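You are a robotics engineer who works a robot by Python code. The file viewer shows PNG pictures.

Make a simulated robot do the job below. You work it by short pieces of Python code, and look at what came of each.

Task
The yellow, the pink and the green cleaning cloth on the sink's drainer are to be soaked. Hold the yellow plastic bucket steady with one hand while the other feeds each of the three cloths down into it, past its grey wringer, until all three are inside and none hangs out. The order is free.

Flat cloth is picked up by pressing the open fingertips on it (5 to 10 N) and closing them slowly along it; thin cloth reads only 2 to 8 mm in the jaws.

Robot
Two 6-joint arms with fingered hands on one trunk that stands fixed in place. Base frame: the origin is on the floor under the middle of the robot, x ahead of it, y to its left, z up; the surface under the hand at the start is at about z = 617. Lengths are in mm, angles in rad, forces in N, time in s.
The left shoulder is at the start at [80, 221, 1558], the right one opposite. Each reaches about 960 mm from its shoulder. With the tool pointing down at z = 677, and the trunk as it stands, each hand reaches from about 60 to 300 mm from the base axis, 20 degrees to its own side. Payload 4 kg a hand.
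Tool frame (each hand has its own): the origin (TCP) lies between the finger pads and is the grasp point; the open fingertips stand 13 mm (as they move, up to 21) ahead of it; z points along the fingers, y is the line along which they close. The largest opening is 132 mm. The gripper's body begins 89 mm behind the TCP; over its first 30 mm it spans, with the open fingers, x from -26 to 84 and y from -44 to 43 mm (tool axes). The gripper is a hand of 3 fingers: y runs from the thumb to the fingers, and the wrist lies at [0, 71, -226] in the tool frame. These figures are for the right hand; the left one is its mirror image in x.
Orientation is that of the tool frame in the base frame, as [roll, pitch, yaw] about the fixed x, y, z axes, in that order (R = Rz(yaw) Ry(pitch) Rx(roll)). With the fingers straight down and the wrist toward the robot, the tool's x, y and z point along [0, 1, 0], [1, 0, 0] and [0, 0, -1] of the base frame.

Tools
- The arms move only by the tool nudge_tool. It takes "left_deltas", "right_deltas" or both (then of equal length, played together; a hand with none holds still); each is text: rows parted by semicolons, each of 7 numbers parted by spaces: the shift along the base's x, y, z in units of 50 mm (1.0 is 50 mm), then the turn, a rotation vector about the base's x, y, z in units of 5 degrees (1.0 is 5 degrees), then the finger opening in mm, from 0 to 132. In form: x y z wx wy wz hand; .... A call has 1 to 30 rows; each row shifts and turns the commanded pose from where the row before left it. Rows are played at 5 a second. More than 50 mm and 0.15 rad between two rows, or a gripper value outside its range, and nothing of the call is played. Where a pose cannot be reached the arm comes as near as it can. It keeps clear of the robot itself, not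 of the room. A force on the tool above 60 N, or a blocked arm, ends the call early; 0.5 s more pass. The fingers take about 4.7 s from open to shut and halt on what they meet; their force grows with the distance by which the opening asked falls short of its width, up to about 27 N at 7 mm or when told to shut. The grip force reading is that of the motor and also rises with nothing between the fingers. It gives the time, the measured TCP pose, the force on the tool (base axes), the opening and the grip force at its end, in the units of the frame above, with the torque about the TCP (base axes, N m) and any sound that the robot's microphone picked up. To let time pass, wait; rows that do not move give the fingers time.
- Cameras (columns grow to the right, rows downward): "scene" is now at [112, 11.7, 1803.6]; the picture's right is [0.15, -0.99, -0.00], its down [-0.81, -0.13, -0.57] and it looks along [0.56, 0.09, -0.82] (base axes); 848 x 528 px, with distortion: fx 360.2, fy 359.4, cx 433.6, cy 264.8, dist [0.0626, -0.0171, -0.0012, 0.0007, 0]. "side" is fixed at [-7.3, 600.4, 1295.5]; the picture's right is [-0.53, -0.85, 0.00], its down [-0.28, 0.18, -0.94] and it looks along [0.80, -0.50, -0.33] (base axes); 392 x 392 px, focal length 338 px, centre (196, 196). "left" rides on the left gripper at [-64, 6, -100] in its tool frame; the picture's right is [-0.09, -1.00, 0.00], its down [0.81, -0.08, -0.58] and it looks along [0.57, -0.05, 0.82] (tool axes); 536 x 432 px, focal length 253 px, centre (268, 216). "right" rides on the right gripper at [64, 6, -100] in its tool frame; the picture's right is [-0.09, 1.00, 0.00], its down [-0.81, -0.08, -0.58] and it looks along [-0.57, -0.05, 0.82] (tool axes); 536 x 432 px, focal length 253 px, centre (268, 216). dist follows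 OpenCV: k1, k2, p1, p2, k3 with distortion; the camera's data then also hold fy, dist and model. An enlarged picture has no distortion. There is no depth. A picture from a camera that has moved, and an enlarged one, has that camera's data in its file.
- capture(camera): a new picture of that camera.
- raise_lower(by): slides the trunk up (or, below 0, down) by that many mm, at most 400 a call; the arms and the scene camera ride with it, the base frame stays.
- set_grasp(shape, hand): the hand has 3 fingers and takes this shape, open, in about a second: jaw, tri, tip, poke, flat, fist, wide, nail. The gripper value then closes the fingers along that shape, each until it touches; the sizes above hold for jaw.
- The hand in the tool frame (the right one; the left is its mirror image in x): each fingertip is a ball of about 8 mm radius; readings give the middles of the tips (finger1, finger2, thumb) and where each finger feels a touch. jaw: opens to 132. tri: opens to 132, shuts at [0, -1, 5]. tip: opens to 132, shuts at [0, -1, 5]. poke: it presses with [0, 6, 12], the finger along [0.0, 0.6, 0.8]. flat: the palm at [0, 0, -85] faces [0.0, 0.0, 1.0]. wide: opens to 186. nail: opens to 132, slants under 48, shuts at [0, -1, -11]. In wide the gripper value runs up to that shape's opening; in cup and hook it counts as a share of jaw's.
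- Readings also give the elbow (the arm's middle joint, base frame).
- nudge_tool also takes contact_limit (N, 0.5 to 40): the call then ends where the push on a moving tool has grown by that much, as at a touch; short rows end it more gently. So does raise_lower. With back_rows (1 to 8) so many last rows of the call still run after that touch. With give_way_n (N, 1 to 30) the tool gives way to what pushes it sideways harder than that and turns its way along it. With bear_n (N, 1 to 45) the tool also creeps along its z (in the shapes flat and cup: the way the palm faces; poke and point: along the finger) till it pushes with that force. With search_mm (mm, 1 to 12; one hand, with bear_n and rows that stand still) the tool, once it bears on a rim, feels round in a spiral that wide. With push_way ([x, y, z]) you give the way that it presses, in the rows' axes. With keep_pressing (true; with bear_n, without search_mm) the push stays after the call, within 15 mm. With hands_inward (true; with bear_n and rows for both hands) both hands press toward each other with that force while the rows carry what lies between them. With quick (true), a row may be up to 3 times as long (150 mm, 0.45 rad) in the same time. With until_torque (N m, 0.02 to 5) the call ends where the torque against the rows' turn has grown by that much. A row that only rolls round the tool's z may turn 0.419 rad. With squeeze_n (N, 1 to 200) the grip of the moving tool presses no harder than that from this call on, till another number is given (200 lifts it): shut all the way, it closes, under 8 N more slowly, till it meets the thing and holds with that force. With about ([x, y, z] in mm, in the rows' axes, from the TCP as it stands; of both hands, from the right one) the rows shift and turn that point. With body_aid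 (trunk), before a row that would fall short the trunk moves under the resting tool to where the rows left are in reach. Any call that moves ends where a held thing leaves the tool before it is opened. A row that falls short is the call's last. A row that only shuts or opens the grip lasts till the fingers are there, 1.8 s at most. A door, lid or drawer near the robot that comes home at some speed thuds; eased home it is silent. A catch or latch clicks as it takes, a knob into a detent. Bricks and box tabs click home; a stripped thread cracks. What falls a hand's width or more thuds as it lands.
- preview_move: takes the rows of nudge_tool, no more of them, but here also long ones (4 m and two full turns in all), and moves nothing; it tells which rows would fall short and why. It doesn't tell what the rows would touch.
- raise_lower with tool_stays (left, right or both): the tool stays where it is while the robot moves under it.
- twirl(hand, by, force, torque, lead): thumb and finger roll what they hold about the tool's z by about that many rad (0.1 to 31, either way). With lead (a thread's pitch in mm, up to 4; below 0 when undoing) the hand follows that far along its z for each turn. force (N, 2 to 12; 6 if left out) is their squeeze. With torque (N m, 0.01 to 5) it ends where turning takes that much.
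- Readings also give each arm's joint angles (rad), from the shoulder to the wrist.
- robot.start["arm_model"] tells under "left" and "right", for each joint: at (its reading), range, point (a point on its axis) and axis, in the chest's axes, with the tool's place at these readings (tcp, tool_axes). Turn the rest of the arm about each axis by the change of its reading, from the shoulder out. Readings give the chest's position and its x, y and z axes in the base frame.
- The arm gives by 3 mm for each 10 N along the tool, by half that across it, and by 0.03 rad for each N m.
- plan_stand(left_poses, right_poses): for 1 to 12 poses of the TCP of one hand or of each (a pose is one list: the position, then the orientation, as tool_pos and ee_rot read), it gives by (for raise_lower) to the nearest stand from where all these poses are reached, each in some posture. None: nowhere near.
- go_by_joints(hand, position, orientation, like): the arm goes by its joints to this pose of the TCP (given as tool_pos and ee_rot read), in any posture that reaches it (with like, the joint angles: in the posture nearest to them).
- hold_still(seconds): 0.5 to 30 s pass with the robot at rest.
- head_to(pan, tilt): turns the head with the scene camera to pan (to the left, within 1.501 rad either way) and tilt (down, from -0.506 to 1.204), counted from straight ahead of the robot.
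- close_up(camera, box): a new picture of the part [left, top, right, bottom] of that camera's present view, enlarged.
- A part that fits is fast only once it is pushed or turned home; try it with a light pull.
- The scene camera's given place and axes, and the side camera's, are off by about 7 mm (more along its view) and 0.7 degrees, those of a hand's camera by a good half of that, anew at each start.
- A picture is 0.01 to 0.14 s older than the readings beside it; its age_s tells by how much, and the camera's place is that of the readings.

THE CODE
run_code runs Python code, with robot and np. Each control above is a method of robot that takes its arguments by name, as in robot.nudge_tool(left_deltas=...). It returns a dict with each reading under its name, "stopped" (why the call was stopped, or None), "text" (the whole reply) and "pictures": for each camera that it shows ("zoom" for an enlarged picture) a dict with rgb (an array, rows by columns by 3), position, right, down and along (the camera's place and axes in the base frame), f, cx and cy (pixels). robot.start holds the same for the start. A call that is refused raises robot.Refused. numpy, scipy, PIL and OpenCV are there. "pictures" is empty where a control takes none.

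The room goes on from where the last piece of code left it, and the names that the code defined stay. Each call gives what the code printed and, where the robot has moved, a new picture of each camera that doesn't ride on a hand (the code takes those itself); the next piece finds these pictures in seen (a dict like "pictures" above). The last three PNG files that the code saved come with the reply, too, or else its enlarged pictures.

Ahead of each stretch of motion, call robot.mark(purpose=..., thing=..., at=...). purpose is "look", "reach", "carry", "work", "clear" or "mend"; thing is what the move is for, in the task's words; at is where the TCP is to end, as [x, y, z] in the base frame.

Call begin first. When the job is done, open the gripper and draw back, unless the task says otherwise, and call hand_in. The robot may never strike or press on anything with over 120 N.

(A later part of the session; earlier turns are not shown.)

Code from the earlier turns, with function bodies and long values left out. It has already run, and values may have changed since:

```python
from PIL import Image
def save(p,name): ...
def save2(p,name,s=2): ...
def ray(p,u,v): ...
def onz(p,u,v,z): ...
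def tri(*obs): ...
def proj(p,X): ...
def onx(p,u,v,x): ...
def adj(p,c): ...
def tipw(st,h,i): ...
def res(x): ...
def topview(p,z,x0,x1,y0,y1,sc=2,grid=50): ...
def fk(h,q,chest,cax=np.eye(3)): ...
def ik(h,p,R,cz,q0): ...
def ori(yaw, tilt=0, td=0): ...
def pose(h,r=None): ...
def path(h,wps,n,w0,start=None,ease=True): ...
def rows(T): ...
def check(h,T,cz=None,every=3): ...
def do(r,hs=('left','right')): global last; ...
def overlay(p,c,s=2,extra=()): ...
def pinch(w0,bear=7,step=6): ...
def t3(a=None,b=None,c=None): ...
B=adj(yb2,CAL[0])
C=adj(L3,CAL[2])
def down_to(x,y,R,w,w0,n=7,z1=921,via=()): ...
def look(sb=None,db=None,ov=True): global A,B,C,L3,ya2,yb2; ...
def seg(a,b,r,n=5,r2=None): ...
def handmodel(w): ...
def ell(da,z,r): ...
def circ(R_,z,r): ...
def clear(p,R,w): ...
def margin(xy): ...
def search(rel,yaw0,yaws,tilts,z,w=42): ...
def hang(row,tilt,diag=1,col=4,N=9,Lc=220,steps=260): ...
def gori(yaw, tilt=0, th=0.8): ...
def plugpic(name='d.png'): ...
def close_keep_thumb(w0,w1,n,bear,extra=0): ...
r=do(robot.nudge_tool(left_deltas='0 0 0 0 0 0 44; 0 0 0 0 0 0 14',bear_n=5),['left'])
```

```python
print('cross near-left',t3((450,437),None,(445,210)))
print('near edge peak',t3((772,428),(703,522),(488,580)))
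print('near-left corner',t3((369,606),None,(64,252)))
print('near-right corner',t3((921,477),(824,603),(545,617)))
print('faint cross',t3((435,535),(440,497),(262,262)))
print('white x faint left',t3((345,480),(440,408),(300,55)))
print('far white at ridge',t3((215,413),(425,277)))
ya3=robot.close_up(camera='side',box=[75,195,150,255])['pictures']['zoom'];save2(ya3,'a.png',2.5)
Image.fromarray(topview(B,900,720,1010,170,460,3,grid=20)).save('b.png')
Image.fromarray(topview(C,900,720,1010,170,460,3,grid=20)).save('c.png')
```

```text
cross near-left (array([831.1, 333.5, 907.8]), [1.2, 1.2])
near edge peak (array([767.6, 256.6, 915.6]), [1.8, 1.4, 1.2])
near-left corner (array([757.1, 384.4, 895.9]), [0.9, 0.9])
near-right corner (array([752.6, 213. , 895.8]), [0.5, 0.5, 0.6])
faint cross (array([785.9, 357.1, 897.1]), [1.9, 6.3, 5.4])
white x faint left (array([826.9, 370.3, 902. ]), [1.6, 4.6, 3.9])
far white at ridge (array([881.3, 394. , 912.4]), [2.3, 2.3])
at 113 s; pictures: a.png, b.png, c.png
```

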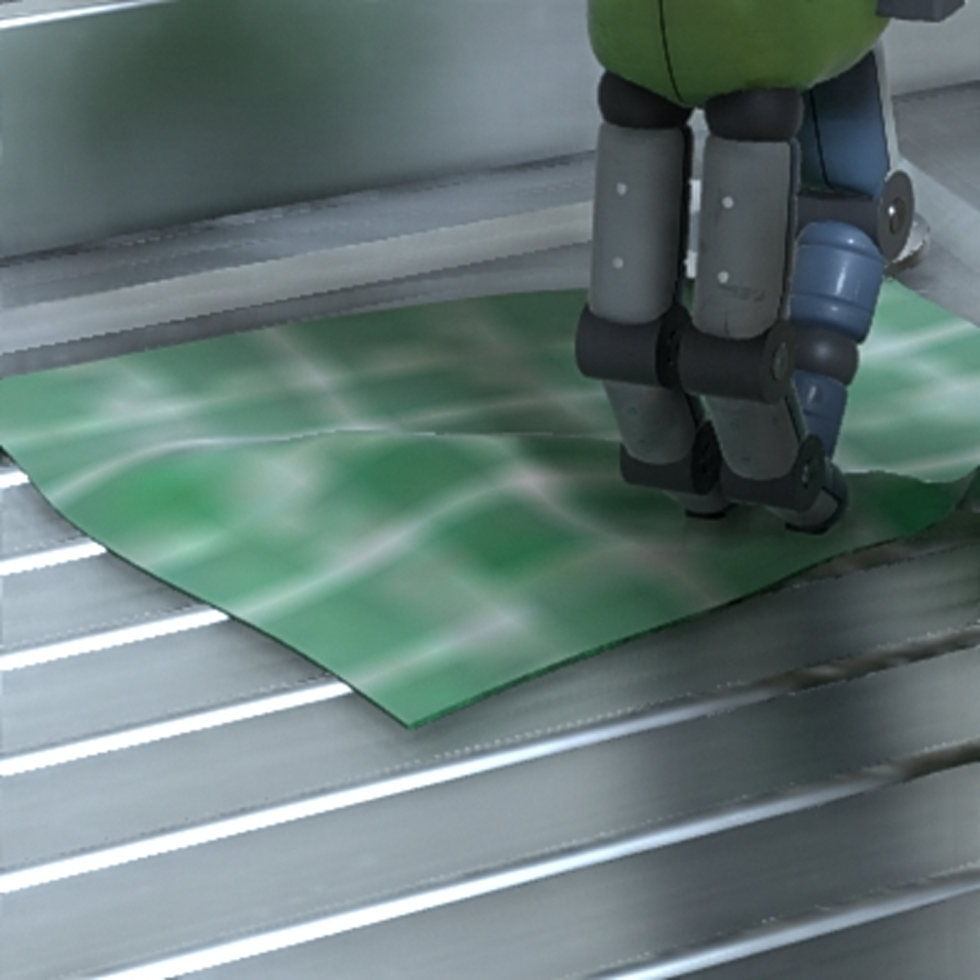

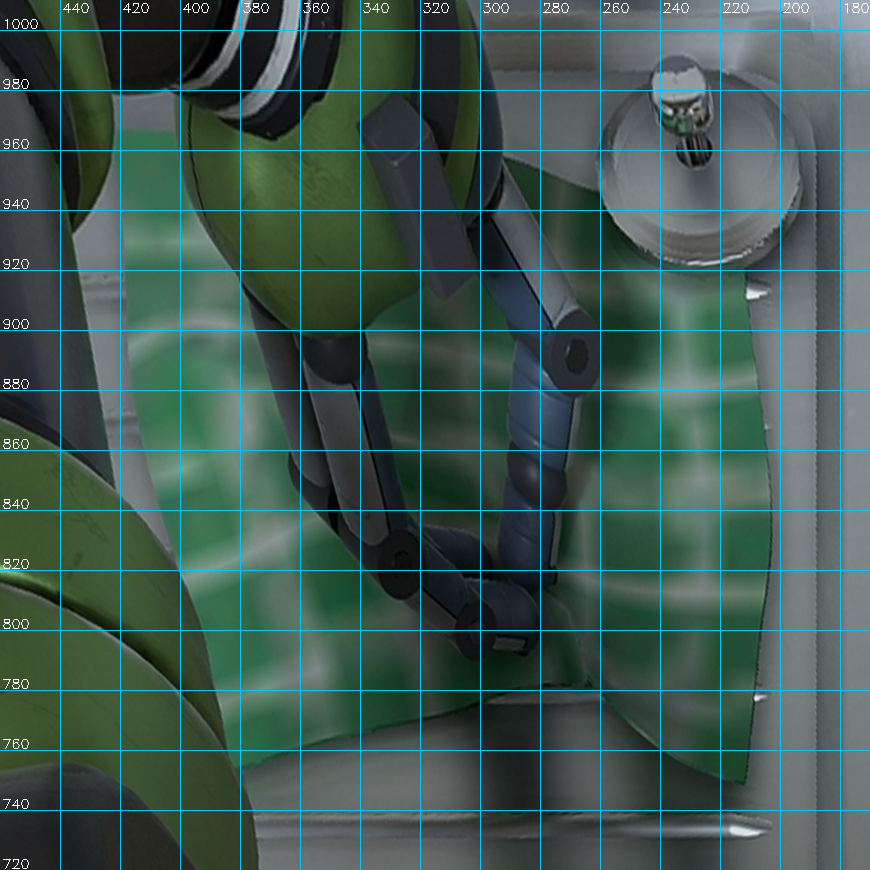

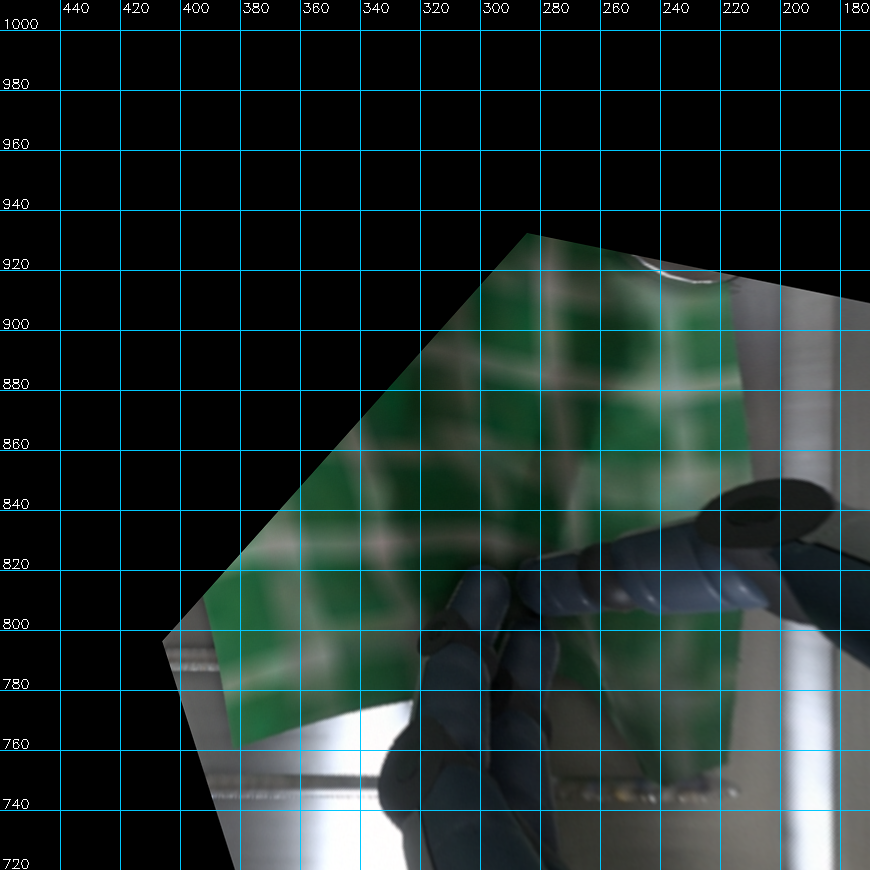

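```python
p,R=pose('left')
TL=path('left',[(p+[0,0,32],R,40)],7,14,ease=False)
TL=[(a,b,w) for (a,b,_),w in zip(TL,[14,14,14,20,26,32,38,44])]
robot.mark(purpose='mend',thing='green cleaning cloth: grip anew across its ridge',at=list(p+[0,0,32]))
r=do(robot.nudge_tool(left_deltas=rows(TL)),['left'])
look(sb=[295,115,445,225],db=[65,175,175,285])
```

```text
t 115.1 stopped None chest [4.6, 0.5, 1323.8]
left tool_pos=[808.8, 286.2, 936.0] ee_rot=[3.126, 0.026, -2.391] wrist_force=[-0.5, -0.2, -0.2] moment=[0.01, 0.01, 0.02] width=43.5 gripper_force=0.1 fingertips=[[-12.0, 29.4, 5.3], [11.9, 30.3, 4.9], [0.0, -30.8, 3.8]] joint angles=[0.162, 1.023, 0.0, 0.674, 0.565, -1.297, 2.105]
   right_touch : [[10.0, 7.9, 5.3], [-10.9, 6.4, 5.3], [0.4, -16.2, 5.5]]
   left joints allow a turn about the tool's z of : [0.175, -0.698]
at 115 s; pictures: scene, side, a.png, b.png, c.png
```

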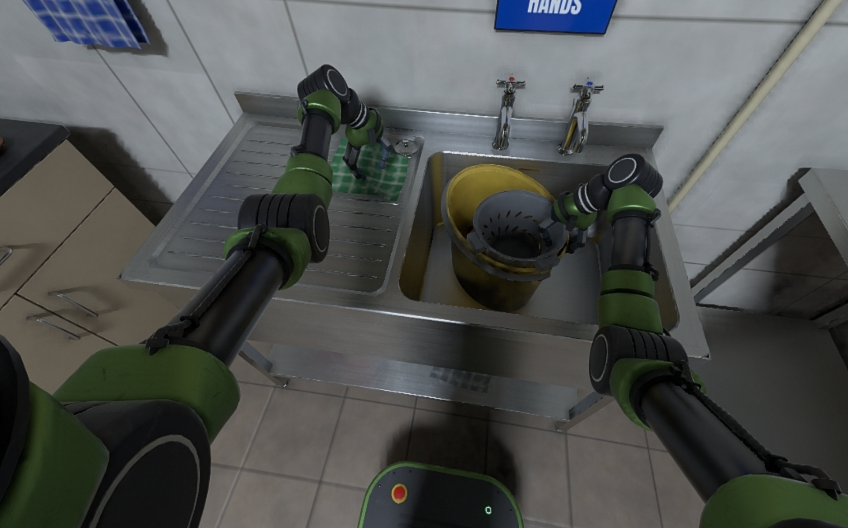

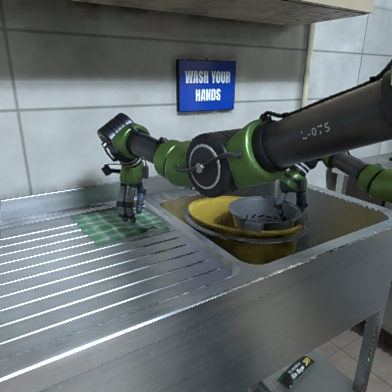

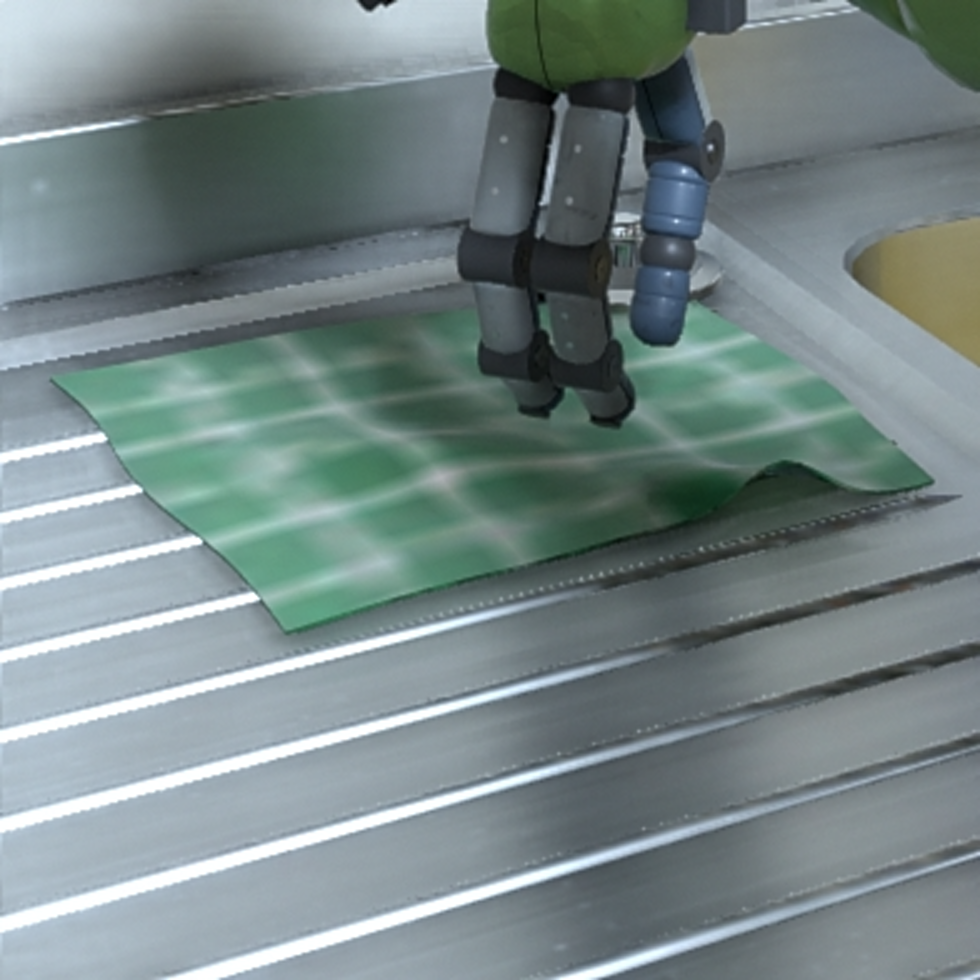

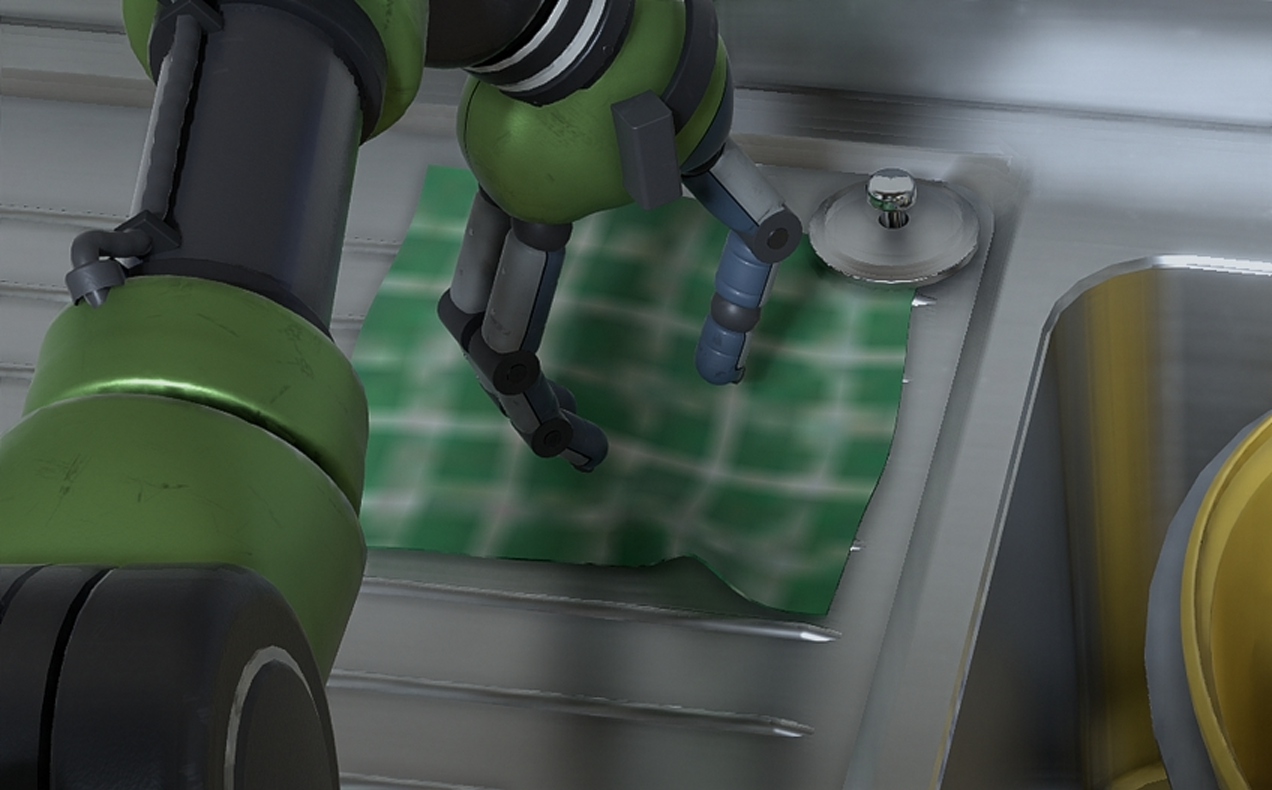

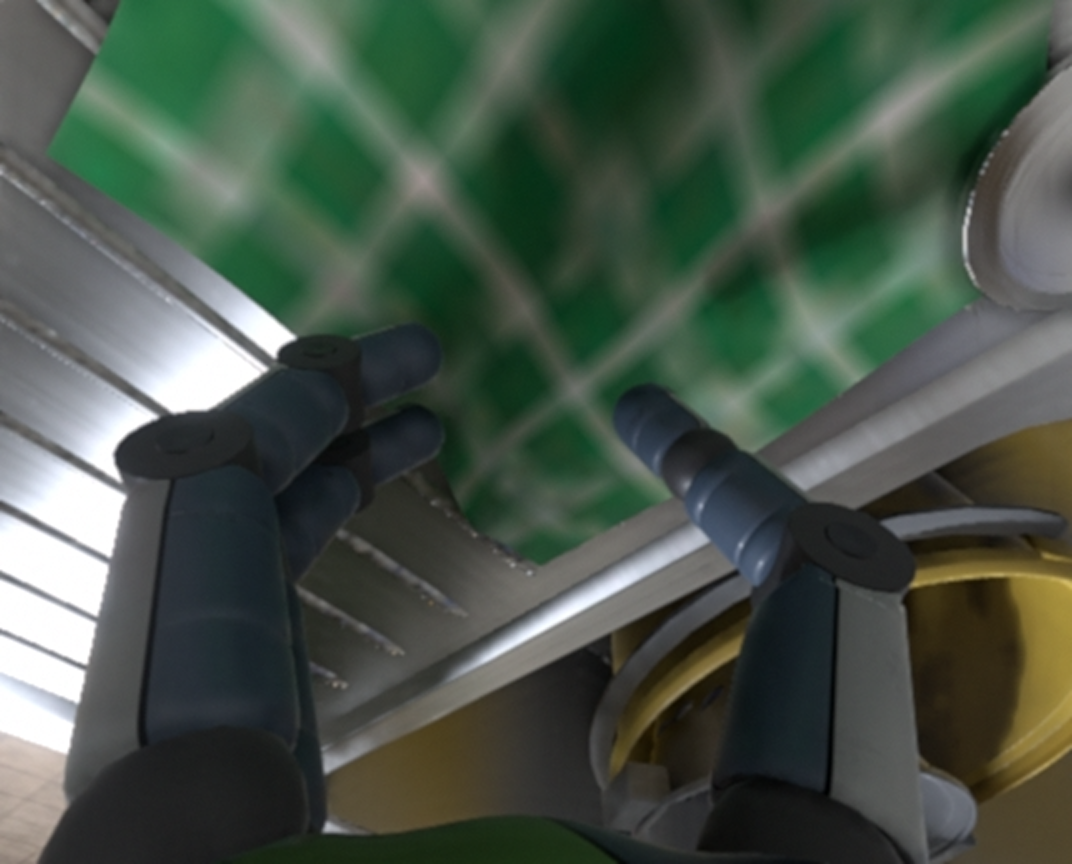

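```python
print('edge peak',t3((787,460),(690,556)),'corners',t3((934,483),(828,615)),t3((287,633),None,(48,155)))
Rg=gori(92,4.5,1.0)
TL=path('left',[([786,282,932],gori(100,4.5,1),92),([776,280,911],Rg,100)],13,44)
TL=[(p,R,min(100,44+6*i)) for i,(p,R,w) in enumerate(TL)]
check('left',TL,every=2);check('left',[(np.array([776,280,907.]),Rg,0)])
pv=robot.preview_move(left_deltas=rows(TL))['text'];print(pv)
if pv.startswith('every row'):
    robot.mark(purpose='mend',thing='green cleaning cloth: grip anew across its ridge',at=[776,280,910])
    r=do(robot.nudge_tool(left_deltas=rows(TL)),['left'])
    look(sb=[295,115,445,225],db=[65,175,175,285])
```

```text
edge peak (array([750.8, 258.5, 913.8]), [0.6, 0.6]) corners (array([748.1, 210.4, 895.2]), [0.2, 0.2]) (array([752.2, 408.1, 895.9]), [1.9, 1.9])
0 [809. 286. 936.] [ 0.16  1.05  0.    0.61  0.57 -1.27  2.09] 0.0 elbow [ 419.  276. 1168.] wrist [ 759.  331. 1163.]
2 [808. 286. 936.] [ 0.16  1.05  0.    0.61  0.58 -1.3   2.04] 0.0 elbow [ 419.  276. 1169.] wrist [ 759.  333. 1163.]
4 [804. 285. 936.] [ 0.17  1.05  0.    0.61  0.62 -1.36  1.91] 0.0 elbow [ 419.  278. 1169.] wrist [ 758.  336. 1162.]
6 [799. 284. 935.] [ 0.17  1.05  0.    0.61  0.65 -1.43  1.78] 0.0 elbow [ 418.  280. 1168.] wrist [ 757.  340. 1161.]
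8 [792. 283. 934.] [ 0.18  1.05  0.    0.6   0.67 -1.51  1.66] 0.0 elbow [ 418.  281. 1168.] wrist [ 757.  343. 1160.]
10 [784. 282. 930.] [ 0.18  1.06  0.    0.58  0.68 -1.59  1.53] 0.0 elbow [ 419.  283. 1170.] wrist [ 757.  345. 1156.]
12 [777. 280. 914.] [ 0.18  1.06  0.    0.53  0.68 -1.61  1.43] 0.0 elbow [ 419.  283. 1171.] wrist [ 756.  346. 1141.]
13 [776. 280. 911.] [ 0.18  1.06  0.    0.52  0.68 -1.61  1.41] 0.0 elbow [ 419.  283. 1172.] wrist [ 756.  346. 1137.]
0 [776. 280. 907.] [ 0.18  1.07  0.    0.5   0.68 -1.6   1.4 ] 0.0 elbow [ 420.  283. 1173.] wrist [ 756.  346. 1133.]
every row is in reach
left fingertips at the last pose, as now bent (base frame): [[788.0, 310.0, 909.0], [764.0, 309.0, 907.0], [779.0, 249.0, 908.0]]
t 118.2 stopped None chest [4.5, 0.6, 1323.8]
left tool_pos=[775.2, 279.9, 912.6] ee_rot=[3.123, 0.073, -3.107] wrist_force=[-0.5, -0.6, 0.2] moment=[-0.01, -0.03, -0.02] width=100.8 gripper_force=0.0 fingertips=[[-11.5, 56.6, 6.5], [12.5, 58.6, 5.9], [0.2, -58.4, 3.9]] joint angles=[0.183, 1.026, 0.0, 0.593, 0.684, -1.644, 1.436]
   right_touch : [[9.7, 8.2, 5.0], [-11.2, 6.9, 4.8], [0.7, -15.8, 5.7]]
   left joints allow a turn about the tool's z of : [0.175, -1.396]
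at 118 s; pictures: scene, side, a.png, b.png, c.png
```

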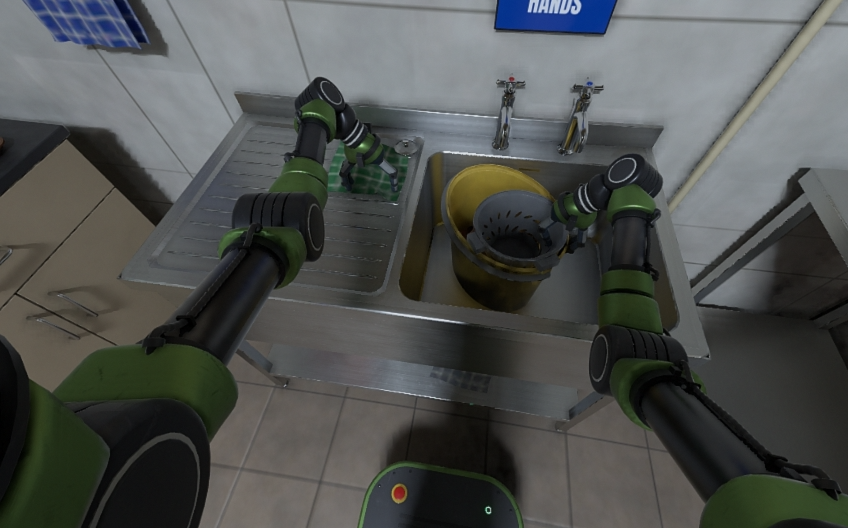

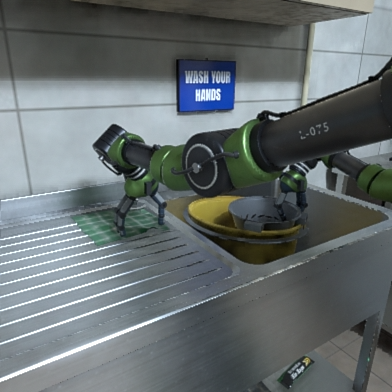

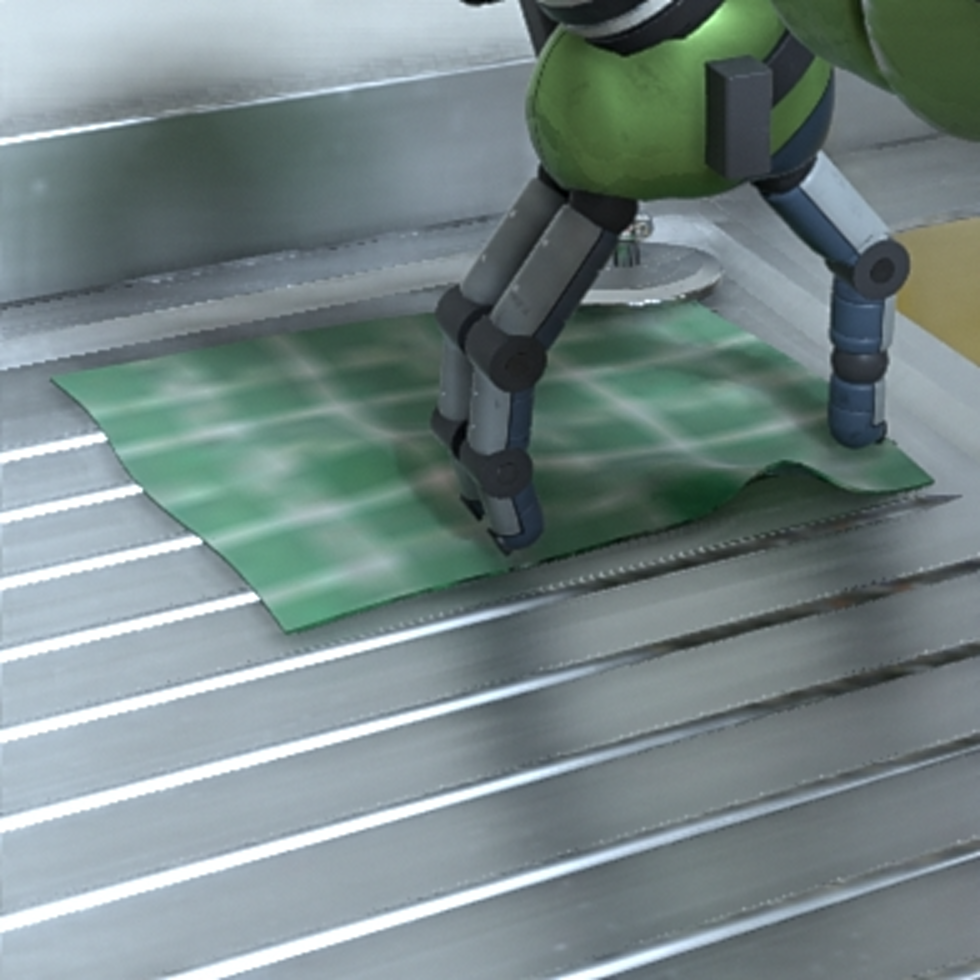

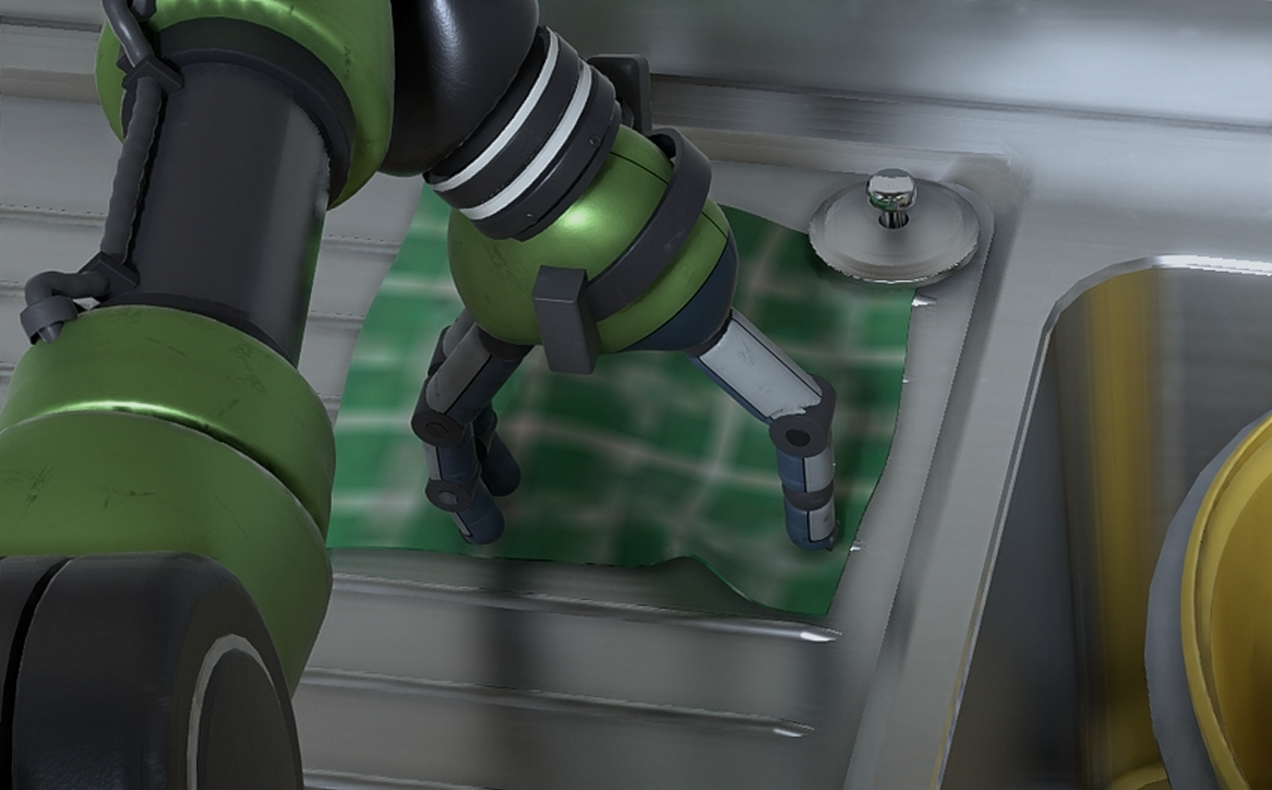

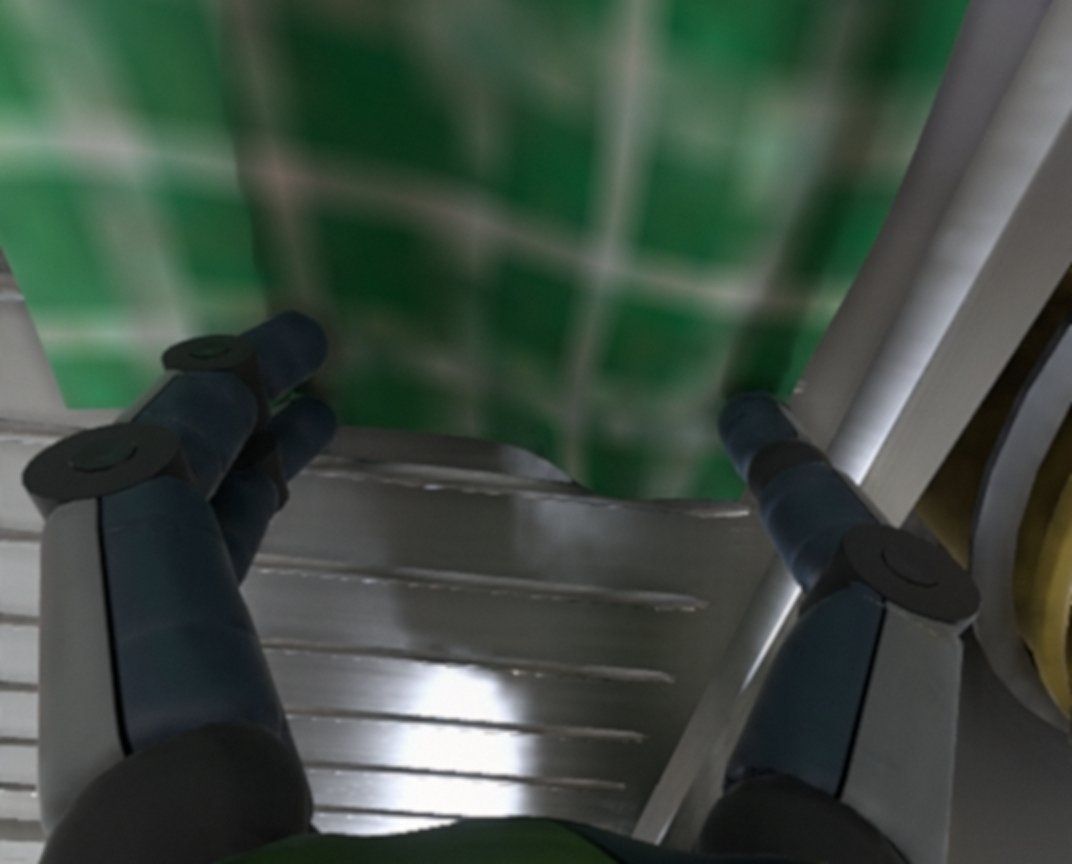

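```python
robot.mark(purpose='reach',thing='green cleaning cloth: pinch it up',at=[776,280,910])
r=do(robot.nudge_tool(left_deltas='0.02 0 -0.02 0 0 0 100; 0 0 0 0 0 0 100; 0 0 0 0 0 0 100; 0 0 0 0 0 0 100; 0 0 0 0 0 0 52',bear_n=6),['left'])
look(sb=[295,115,445,225],db=[65,175,175,285])
```

```text
t 120.8 stopped None chest [4.2, 0.4, 1323.8]
left tool_pos=[778.4, 280.2, 908.6] ee_rot=[3.121, 0.074, -3.109] wrist_force=[0.4, 0.3, 2.6] moment=[0.07, 0.0, 0.01] width=23.1 gripper_force=2.6 fingertips=[[-11.7, 16.2, 3.9], [12.2, 16.6, 3.1], [-0.4, -14.8, 1.3]] joint angles=[0.183, 1.047, 0.0, 0.541, 0.682, -1.618, 1.417]
   left_mean force : [-0.2, 0.16, 4.29]
   right_mean force : [0.39, 0.35, 0.02]
   right_touch : [[10.8, 8.3, 4.8], [-10.9, 7.1, 5.1], [0.4, -16.1, 6.2]]
   left joints allow a turn about the tool's z of : [0.0, -1.396]
at 121 s; pictures: scene, side, a.png, b.png, c.png
```

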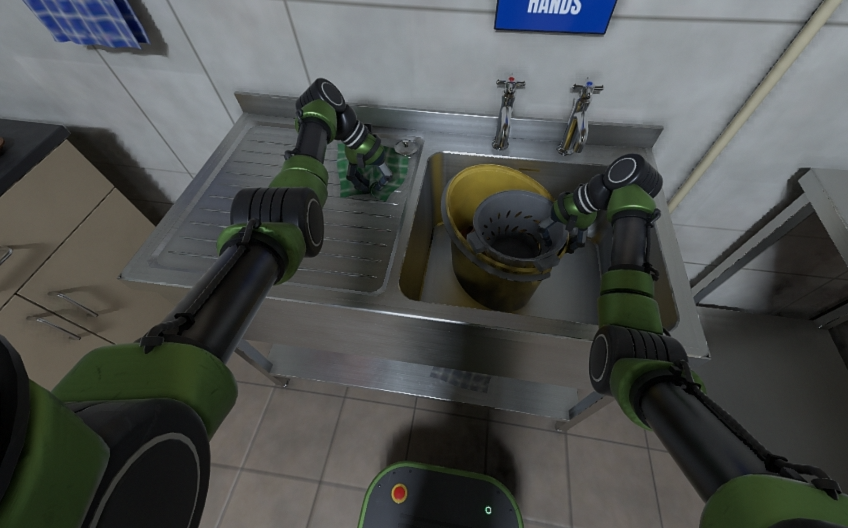

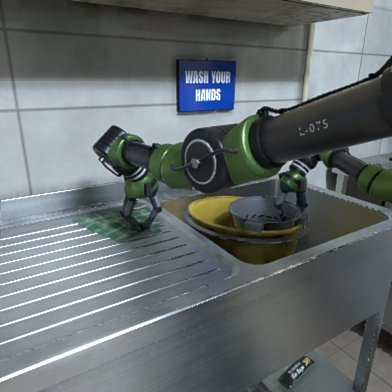

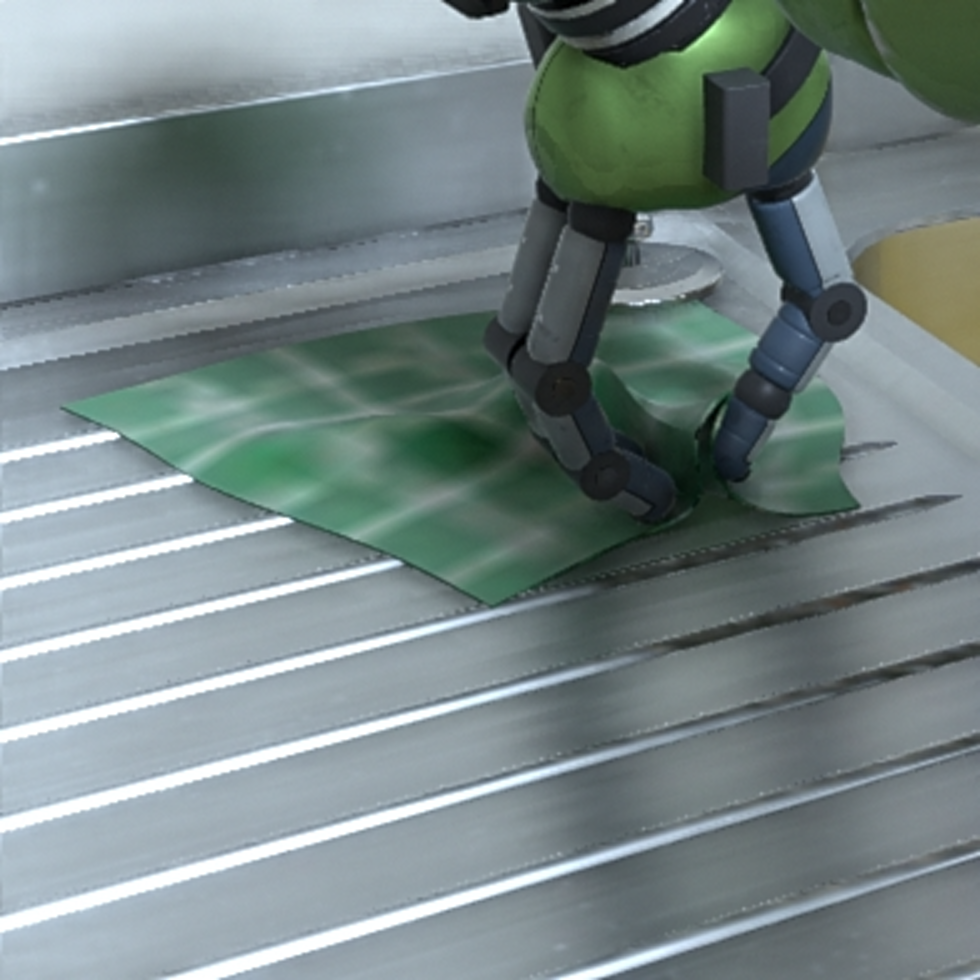

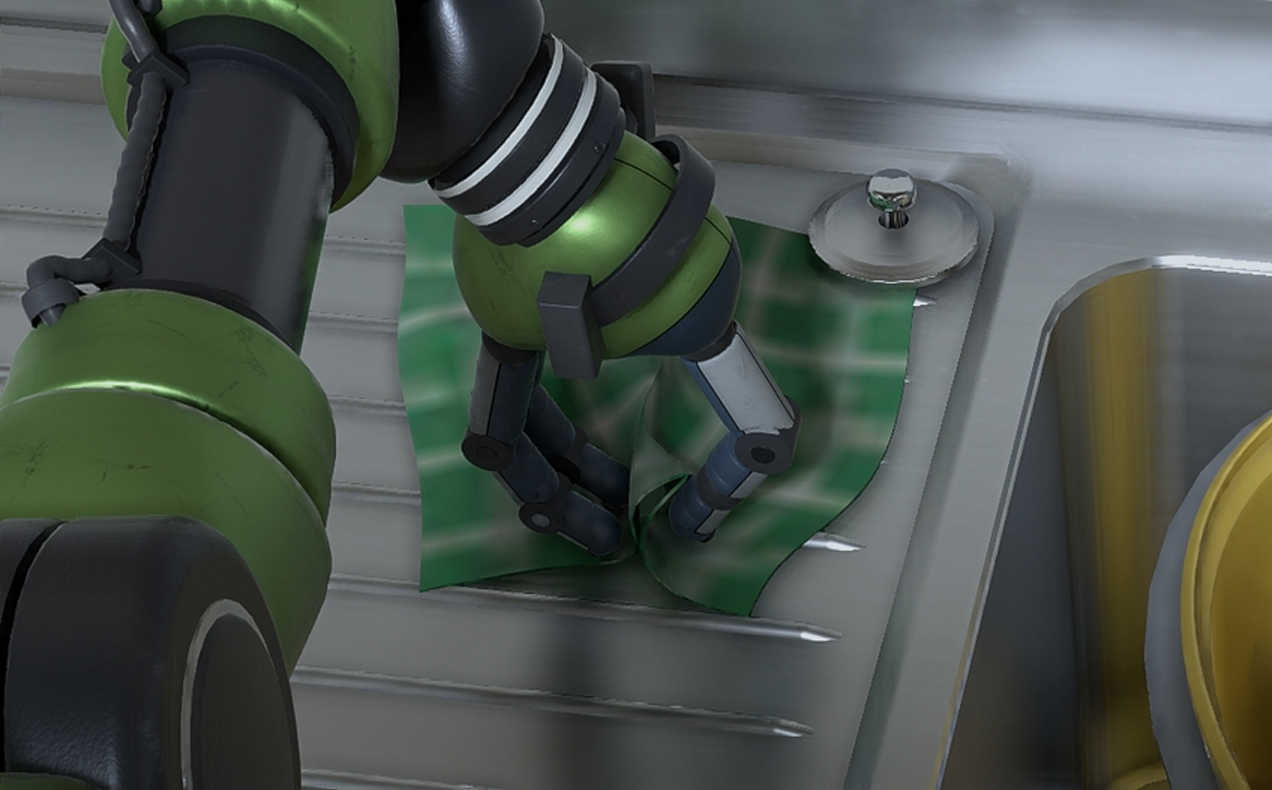

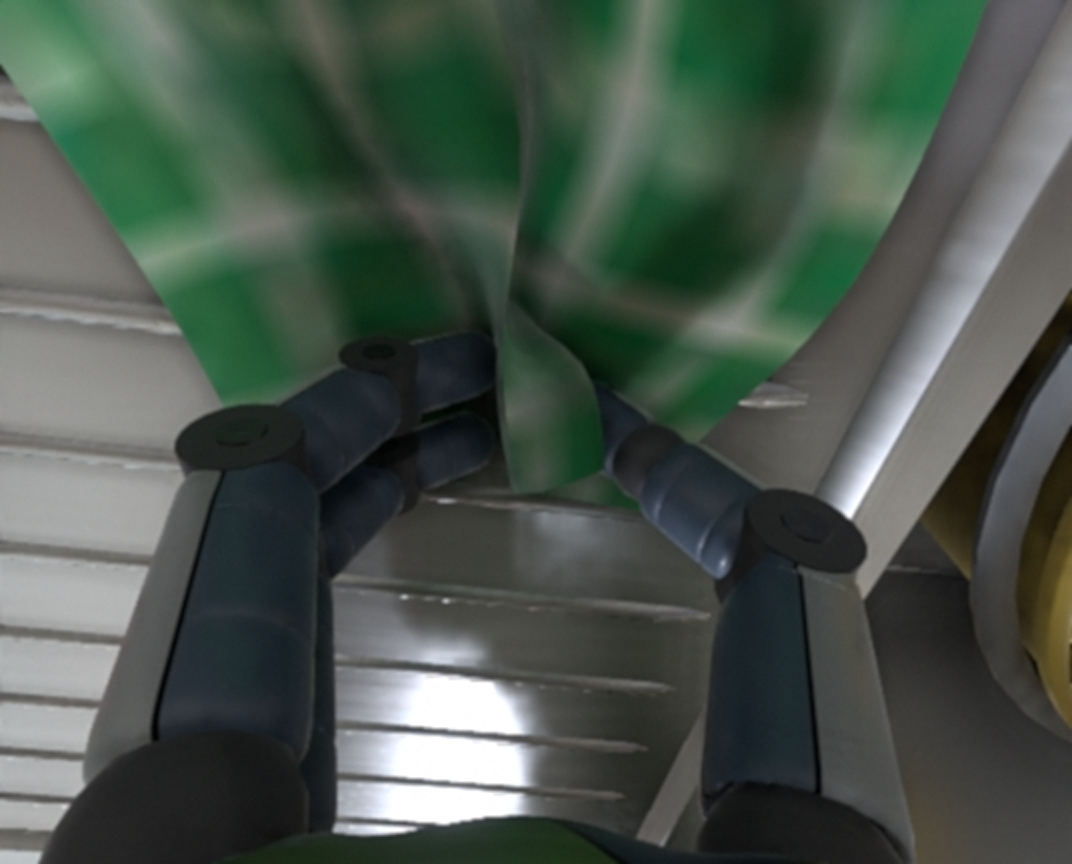

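```python
r=do(robot.nudge_tool(left_deltas='0 0 0 0 0 0 0; 0 0 0 0 0 0 0',squeeze_n=13),['left'])
look(sb=[295,115,445,225],db=[65,175,175,285])
```

```text
t 122.1 stopped None chest [4.2, 0.5, 1323.8]
left tool_pos=[778.1, 280.5, 908.5] ee_rot=[3.121, 0.074, -3.109] wrist_force=[-0.3, 0.2, 2.2] moment=[-0.02, 0.01, 0.03] width=11.1 gripper_force=12.8 fingertips=[[-12.4, 8.6, 3.0], [11.7, 9.2, 3.1], [-0.2, -9.8, 1.1]] joint angles=[0.183, 1.045, 0.0, 0.543, 0.682, -1.62, 1.417]
   left_mean force : [0.16, 0.26, 2.41]
   right_mean force : [-0.22, 0.1, 0.0]
   right_touch : [[10.2, 7.9, 4.9], [-10.8, 6.5, 5.5], [0.3, -15.7, 6.4]]
   left joints allow a turn about the tool's z of : [0.0, -1.396]
at 122 s; pictures: scene, side, a.png, b.png, c.png
```

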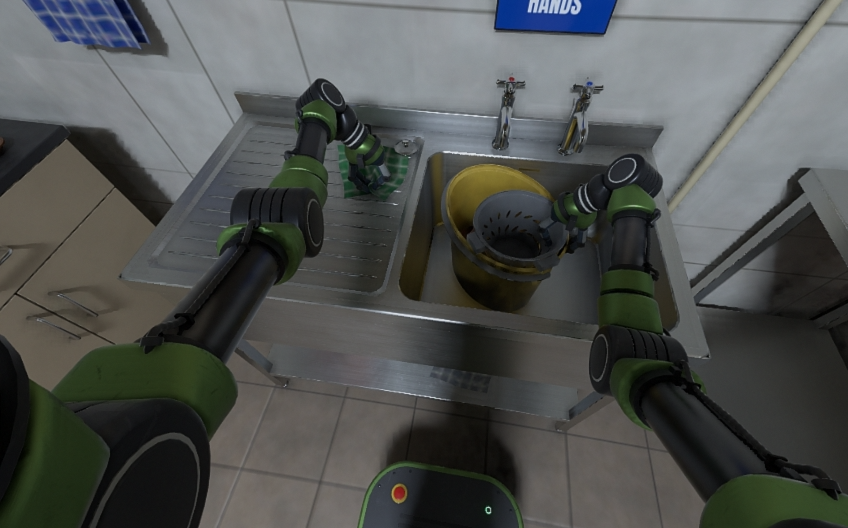

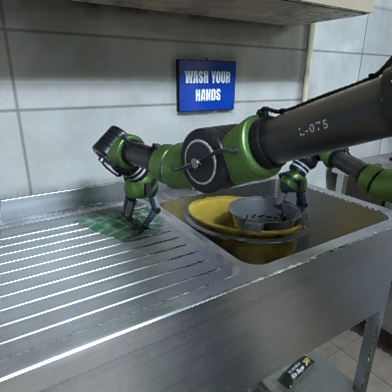

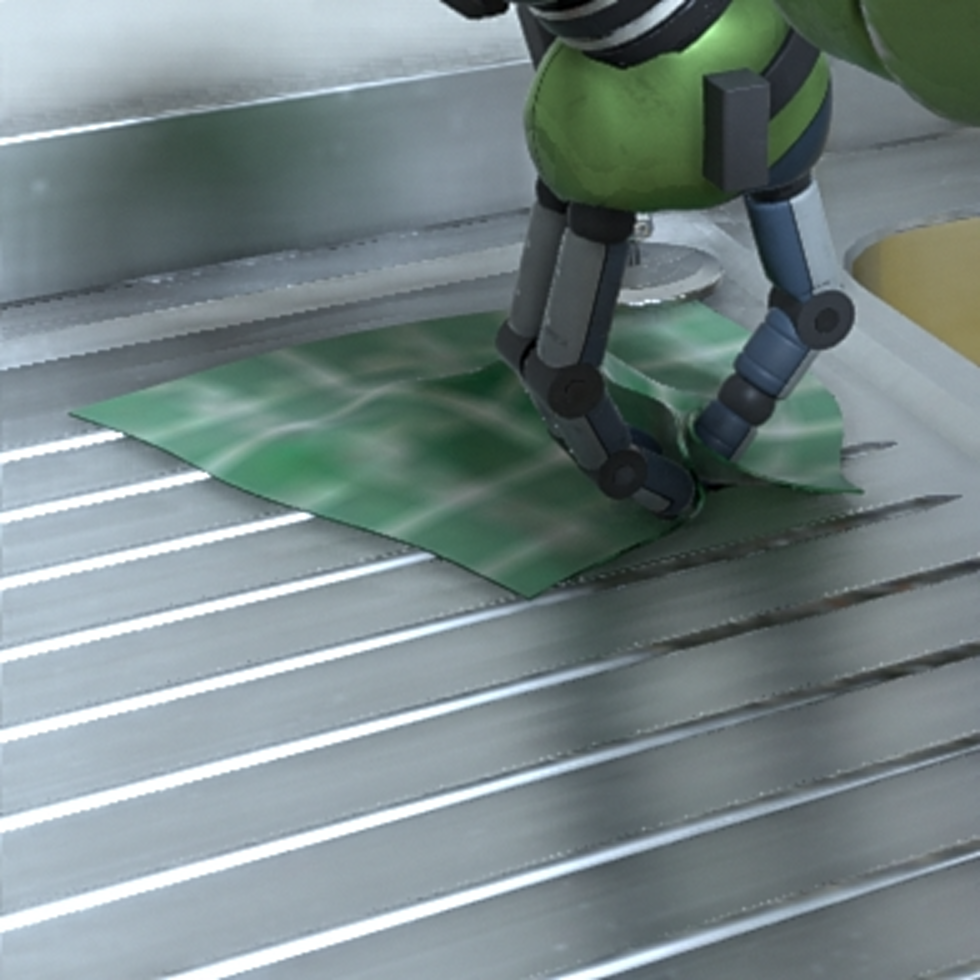

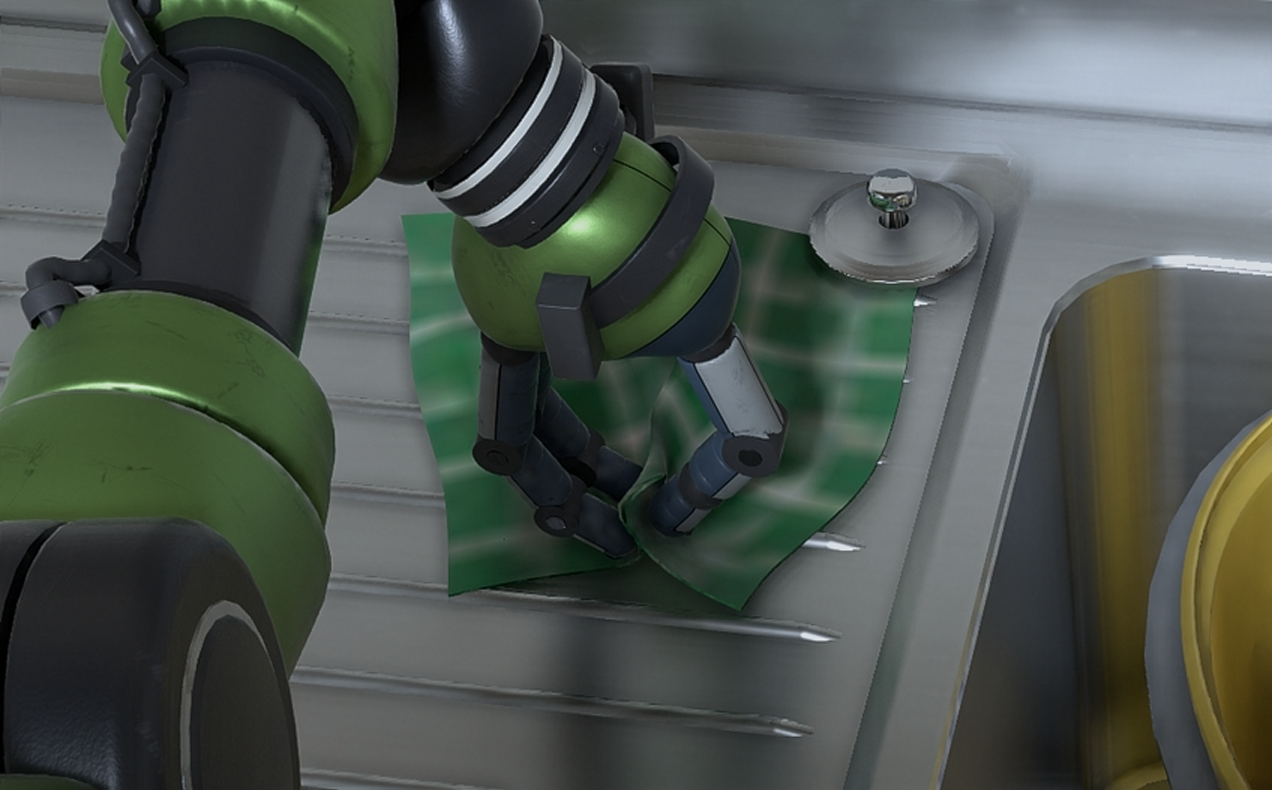

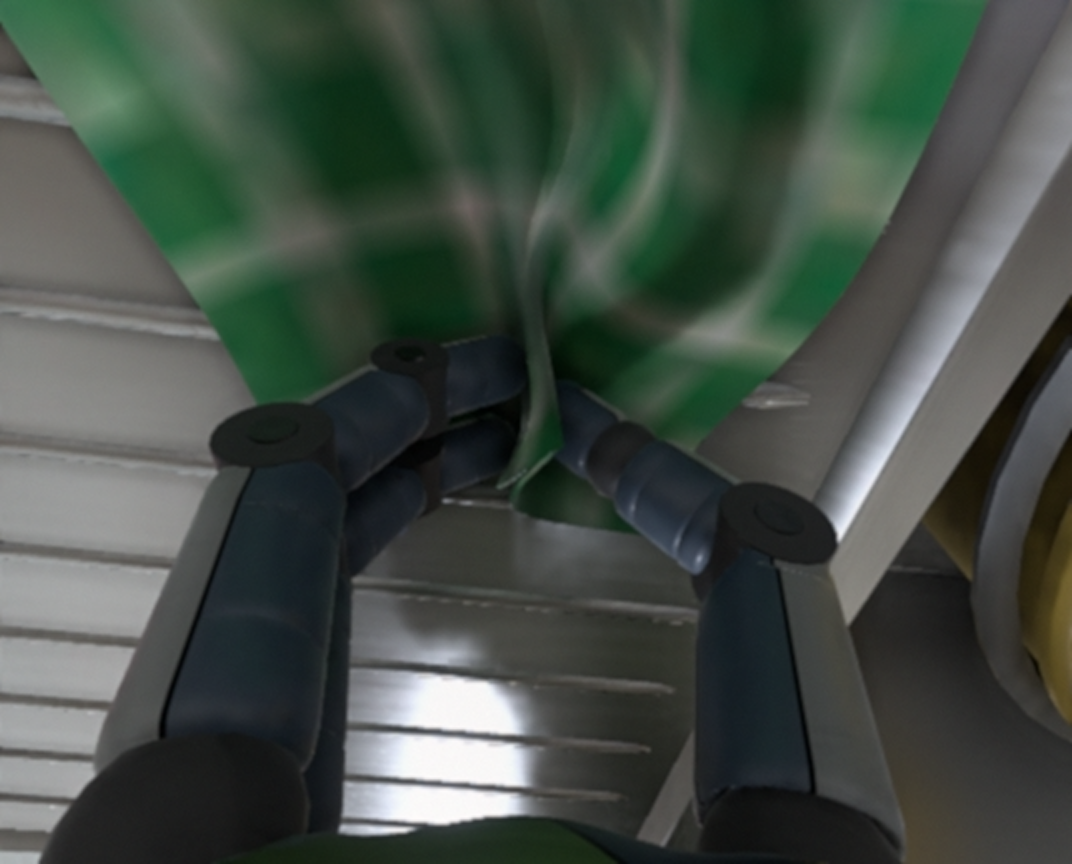

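```python
TL=path('left',[([800,273,945],ori(98,9),0),([848,257,998],ori(110,19),0),([898,241,1028],ori(120,28),0)],15,0)
check('left',TL,every=2);check('left',[(np.array([905,240,z],float),ori(120,28),0) for z in (1060,1100,1150)],every=1)
pv=robot.preview_move(left_deltas=rows(TL))['text'];print(pv)
if pv.startswith('every row'):
    robot.mark(purpose='carry',thing='green cleaning cloth: peel it from under the plug',at=[900,240,1110])
    r=do(robot.nudge_tool(left_deltas=rows(TL)),['left'])
    look(sb=[310,70,480,195],db=[70,140,170,240])
```

```text
0 [778. 280. 908.] [ 0.18  1.1   0.    0.44  0.68 -1.58  1.39] 0.0 elbow [ 424.  284. 1184.] wrist [ 759.  346. 1135.]
2 [784. 278. 919.] [ 0.18  1.07  0.    0.52  0.7  -1.59  1.43] 0.0 elbow [ 421.  283. 1175.] wrist [ 758.  346. 1145.]
4 [799. 273. 943.] [ 0.18  1.04  0.    0.64  0.72 -1.57  1.51] 0.0 elbow [ 417.  282. 1165.] wrist [ 755.  343. 1165.]
6 [817. 267. 967.] [ 0.17  1.03  0.    0.72  0.74 -1.51  1.58] 0.0 elbow [ 414.  278. 1159.] wrist [ 753.  337. 1183.]
8 [836. 261. 987.] [ 0.16  1.02  0.    0.78  0.74 -1.43  1.64] 0.0 elbow [ 414.  274. 1157.] wrist [ 751.  329. 1198.]
10 [ 857.  254. 1005.] [ 0.15  1.02  0.    0.8   0.75 -1.34  1.69] 0.0 elbow [ 415.  270. 1158.] wrist [ 752.  320. 1207.]
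12 [ 880.  247. 1019.] [ 0.13  1.04  0.    0.78  0.76 -1.22  1.71] 0.0 elbow [ 418.  265. 1163.] wrist [ 756.  310. 1211.]
14 [ 895.  242. 1027.] [ 0.12  1.05  0.    0.75  0.77 -1.14  1.71] 0.0 elbow [ 421.  262. 1168.] wrist [ 760.  304. 1211.]
15 [ 898.  241. 1028.] [ 0.12  1.06  0.    0.74  0.78 -1.12  1.71] 0.0 elbow [ 422.  261. 1170.] wrist [ 761.  302. 1211.]
0 [ 905.  240. 1060.] [ 0.12  1.12  0.    0.72  0.76 -1.14  1.74] 0.0 elbow [ 430.  261. 1190.] wrist [ 768.  301. 1243.]
1 [ 905.  240. 1100.] [ 0.12  1.16  0.    0.75  0.74 -1.2   1.8 ] 0.0 elbow [ 435.  262. 1205.] wrist [ 768.  301. 1283.]
2 [ 905.  240. 1150.] [ 0.12  1.22  0.    0.76  0.72 -1.25  1.85] 0.0 elbow [ 442.  263. 1229.] wrist [ 768.  301. 1333.]
every row is in reach
left fingertips at the last pose, as now bent (base frame): [[904.0, 254.0, 1027.0], [885.0, 243.0, 1017.0], [902.0, 233.0, 1027.0]]
t 125.7 stopped None chest [4.6, 0.5, 1323.8]
left tool_pos=[896.9, 239.4, 1028.0] ee_rot=[-2.875, 0.421, -2.563] wrist_force=[0.3, 0.1, -1.0] moment=[-0.02, 0.03, 0.01] width=9.4 gripper_force=12.6 fingertips=[[-12.8, 8.1, 2.8], [12.0, 9.1, 2.8], [-0.1, -8.3, 1.9]] joint angles=[0.119, 1.018, 0.0, 0.82, 0.77, -1.138, 1.737]
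   right_touch : [[10.3, 7.7, 5.2], [-12.1, 6.9, 5.4], [0.4, -16.8, 5.7]]
   left joints allow a turn about the tool's z of : [0.524, -0.873]
at 126 s; pictures: scene, side, a.png, b.png, c.png
```

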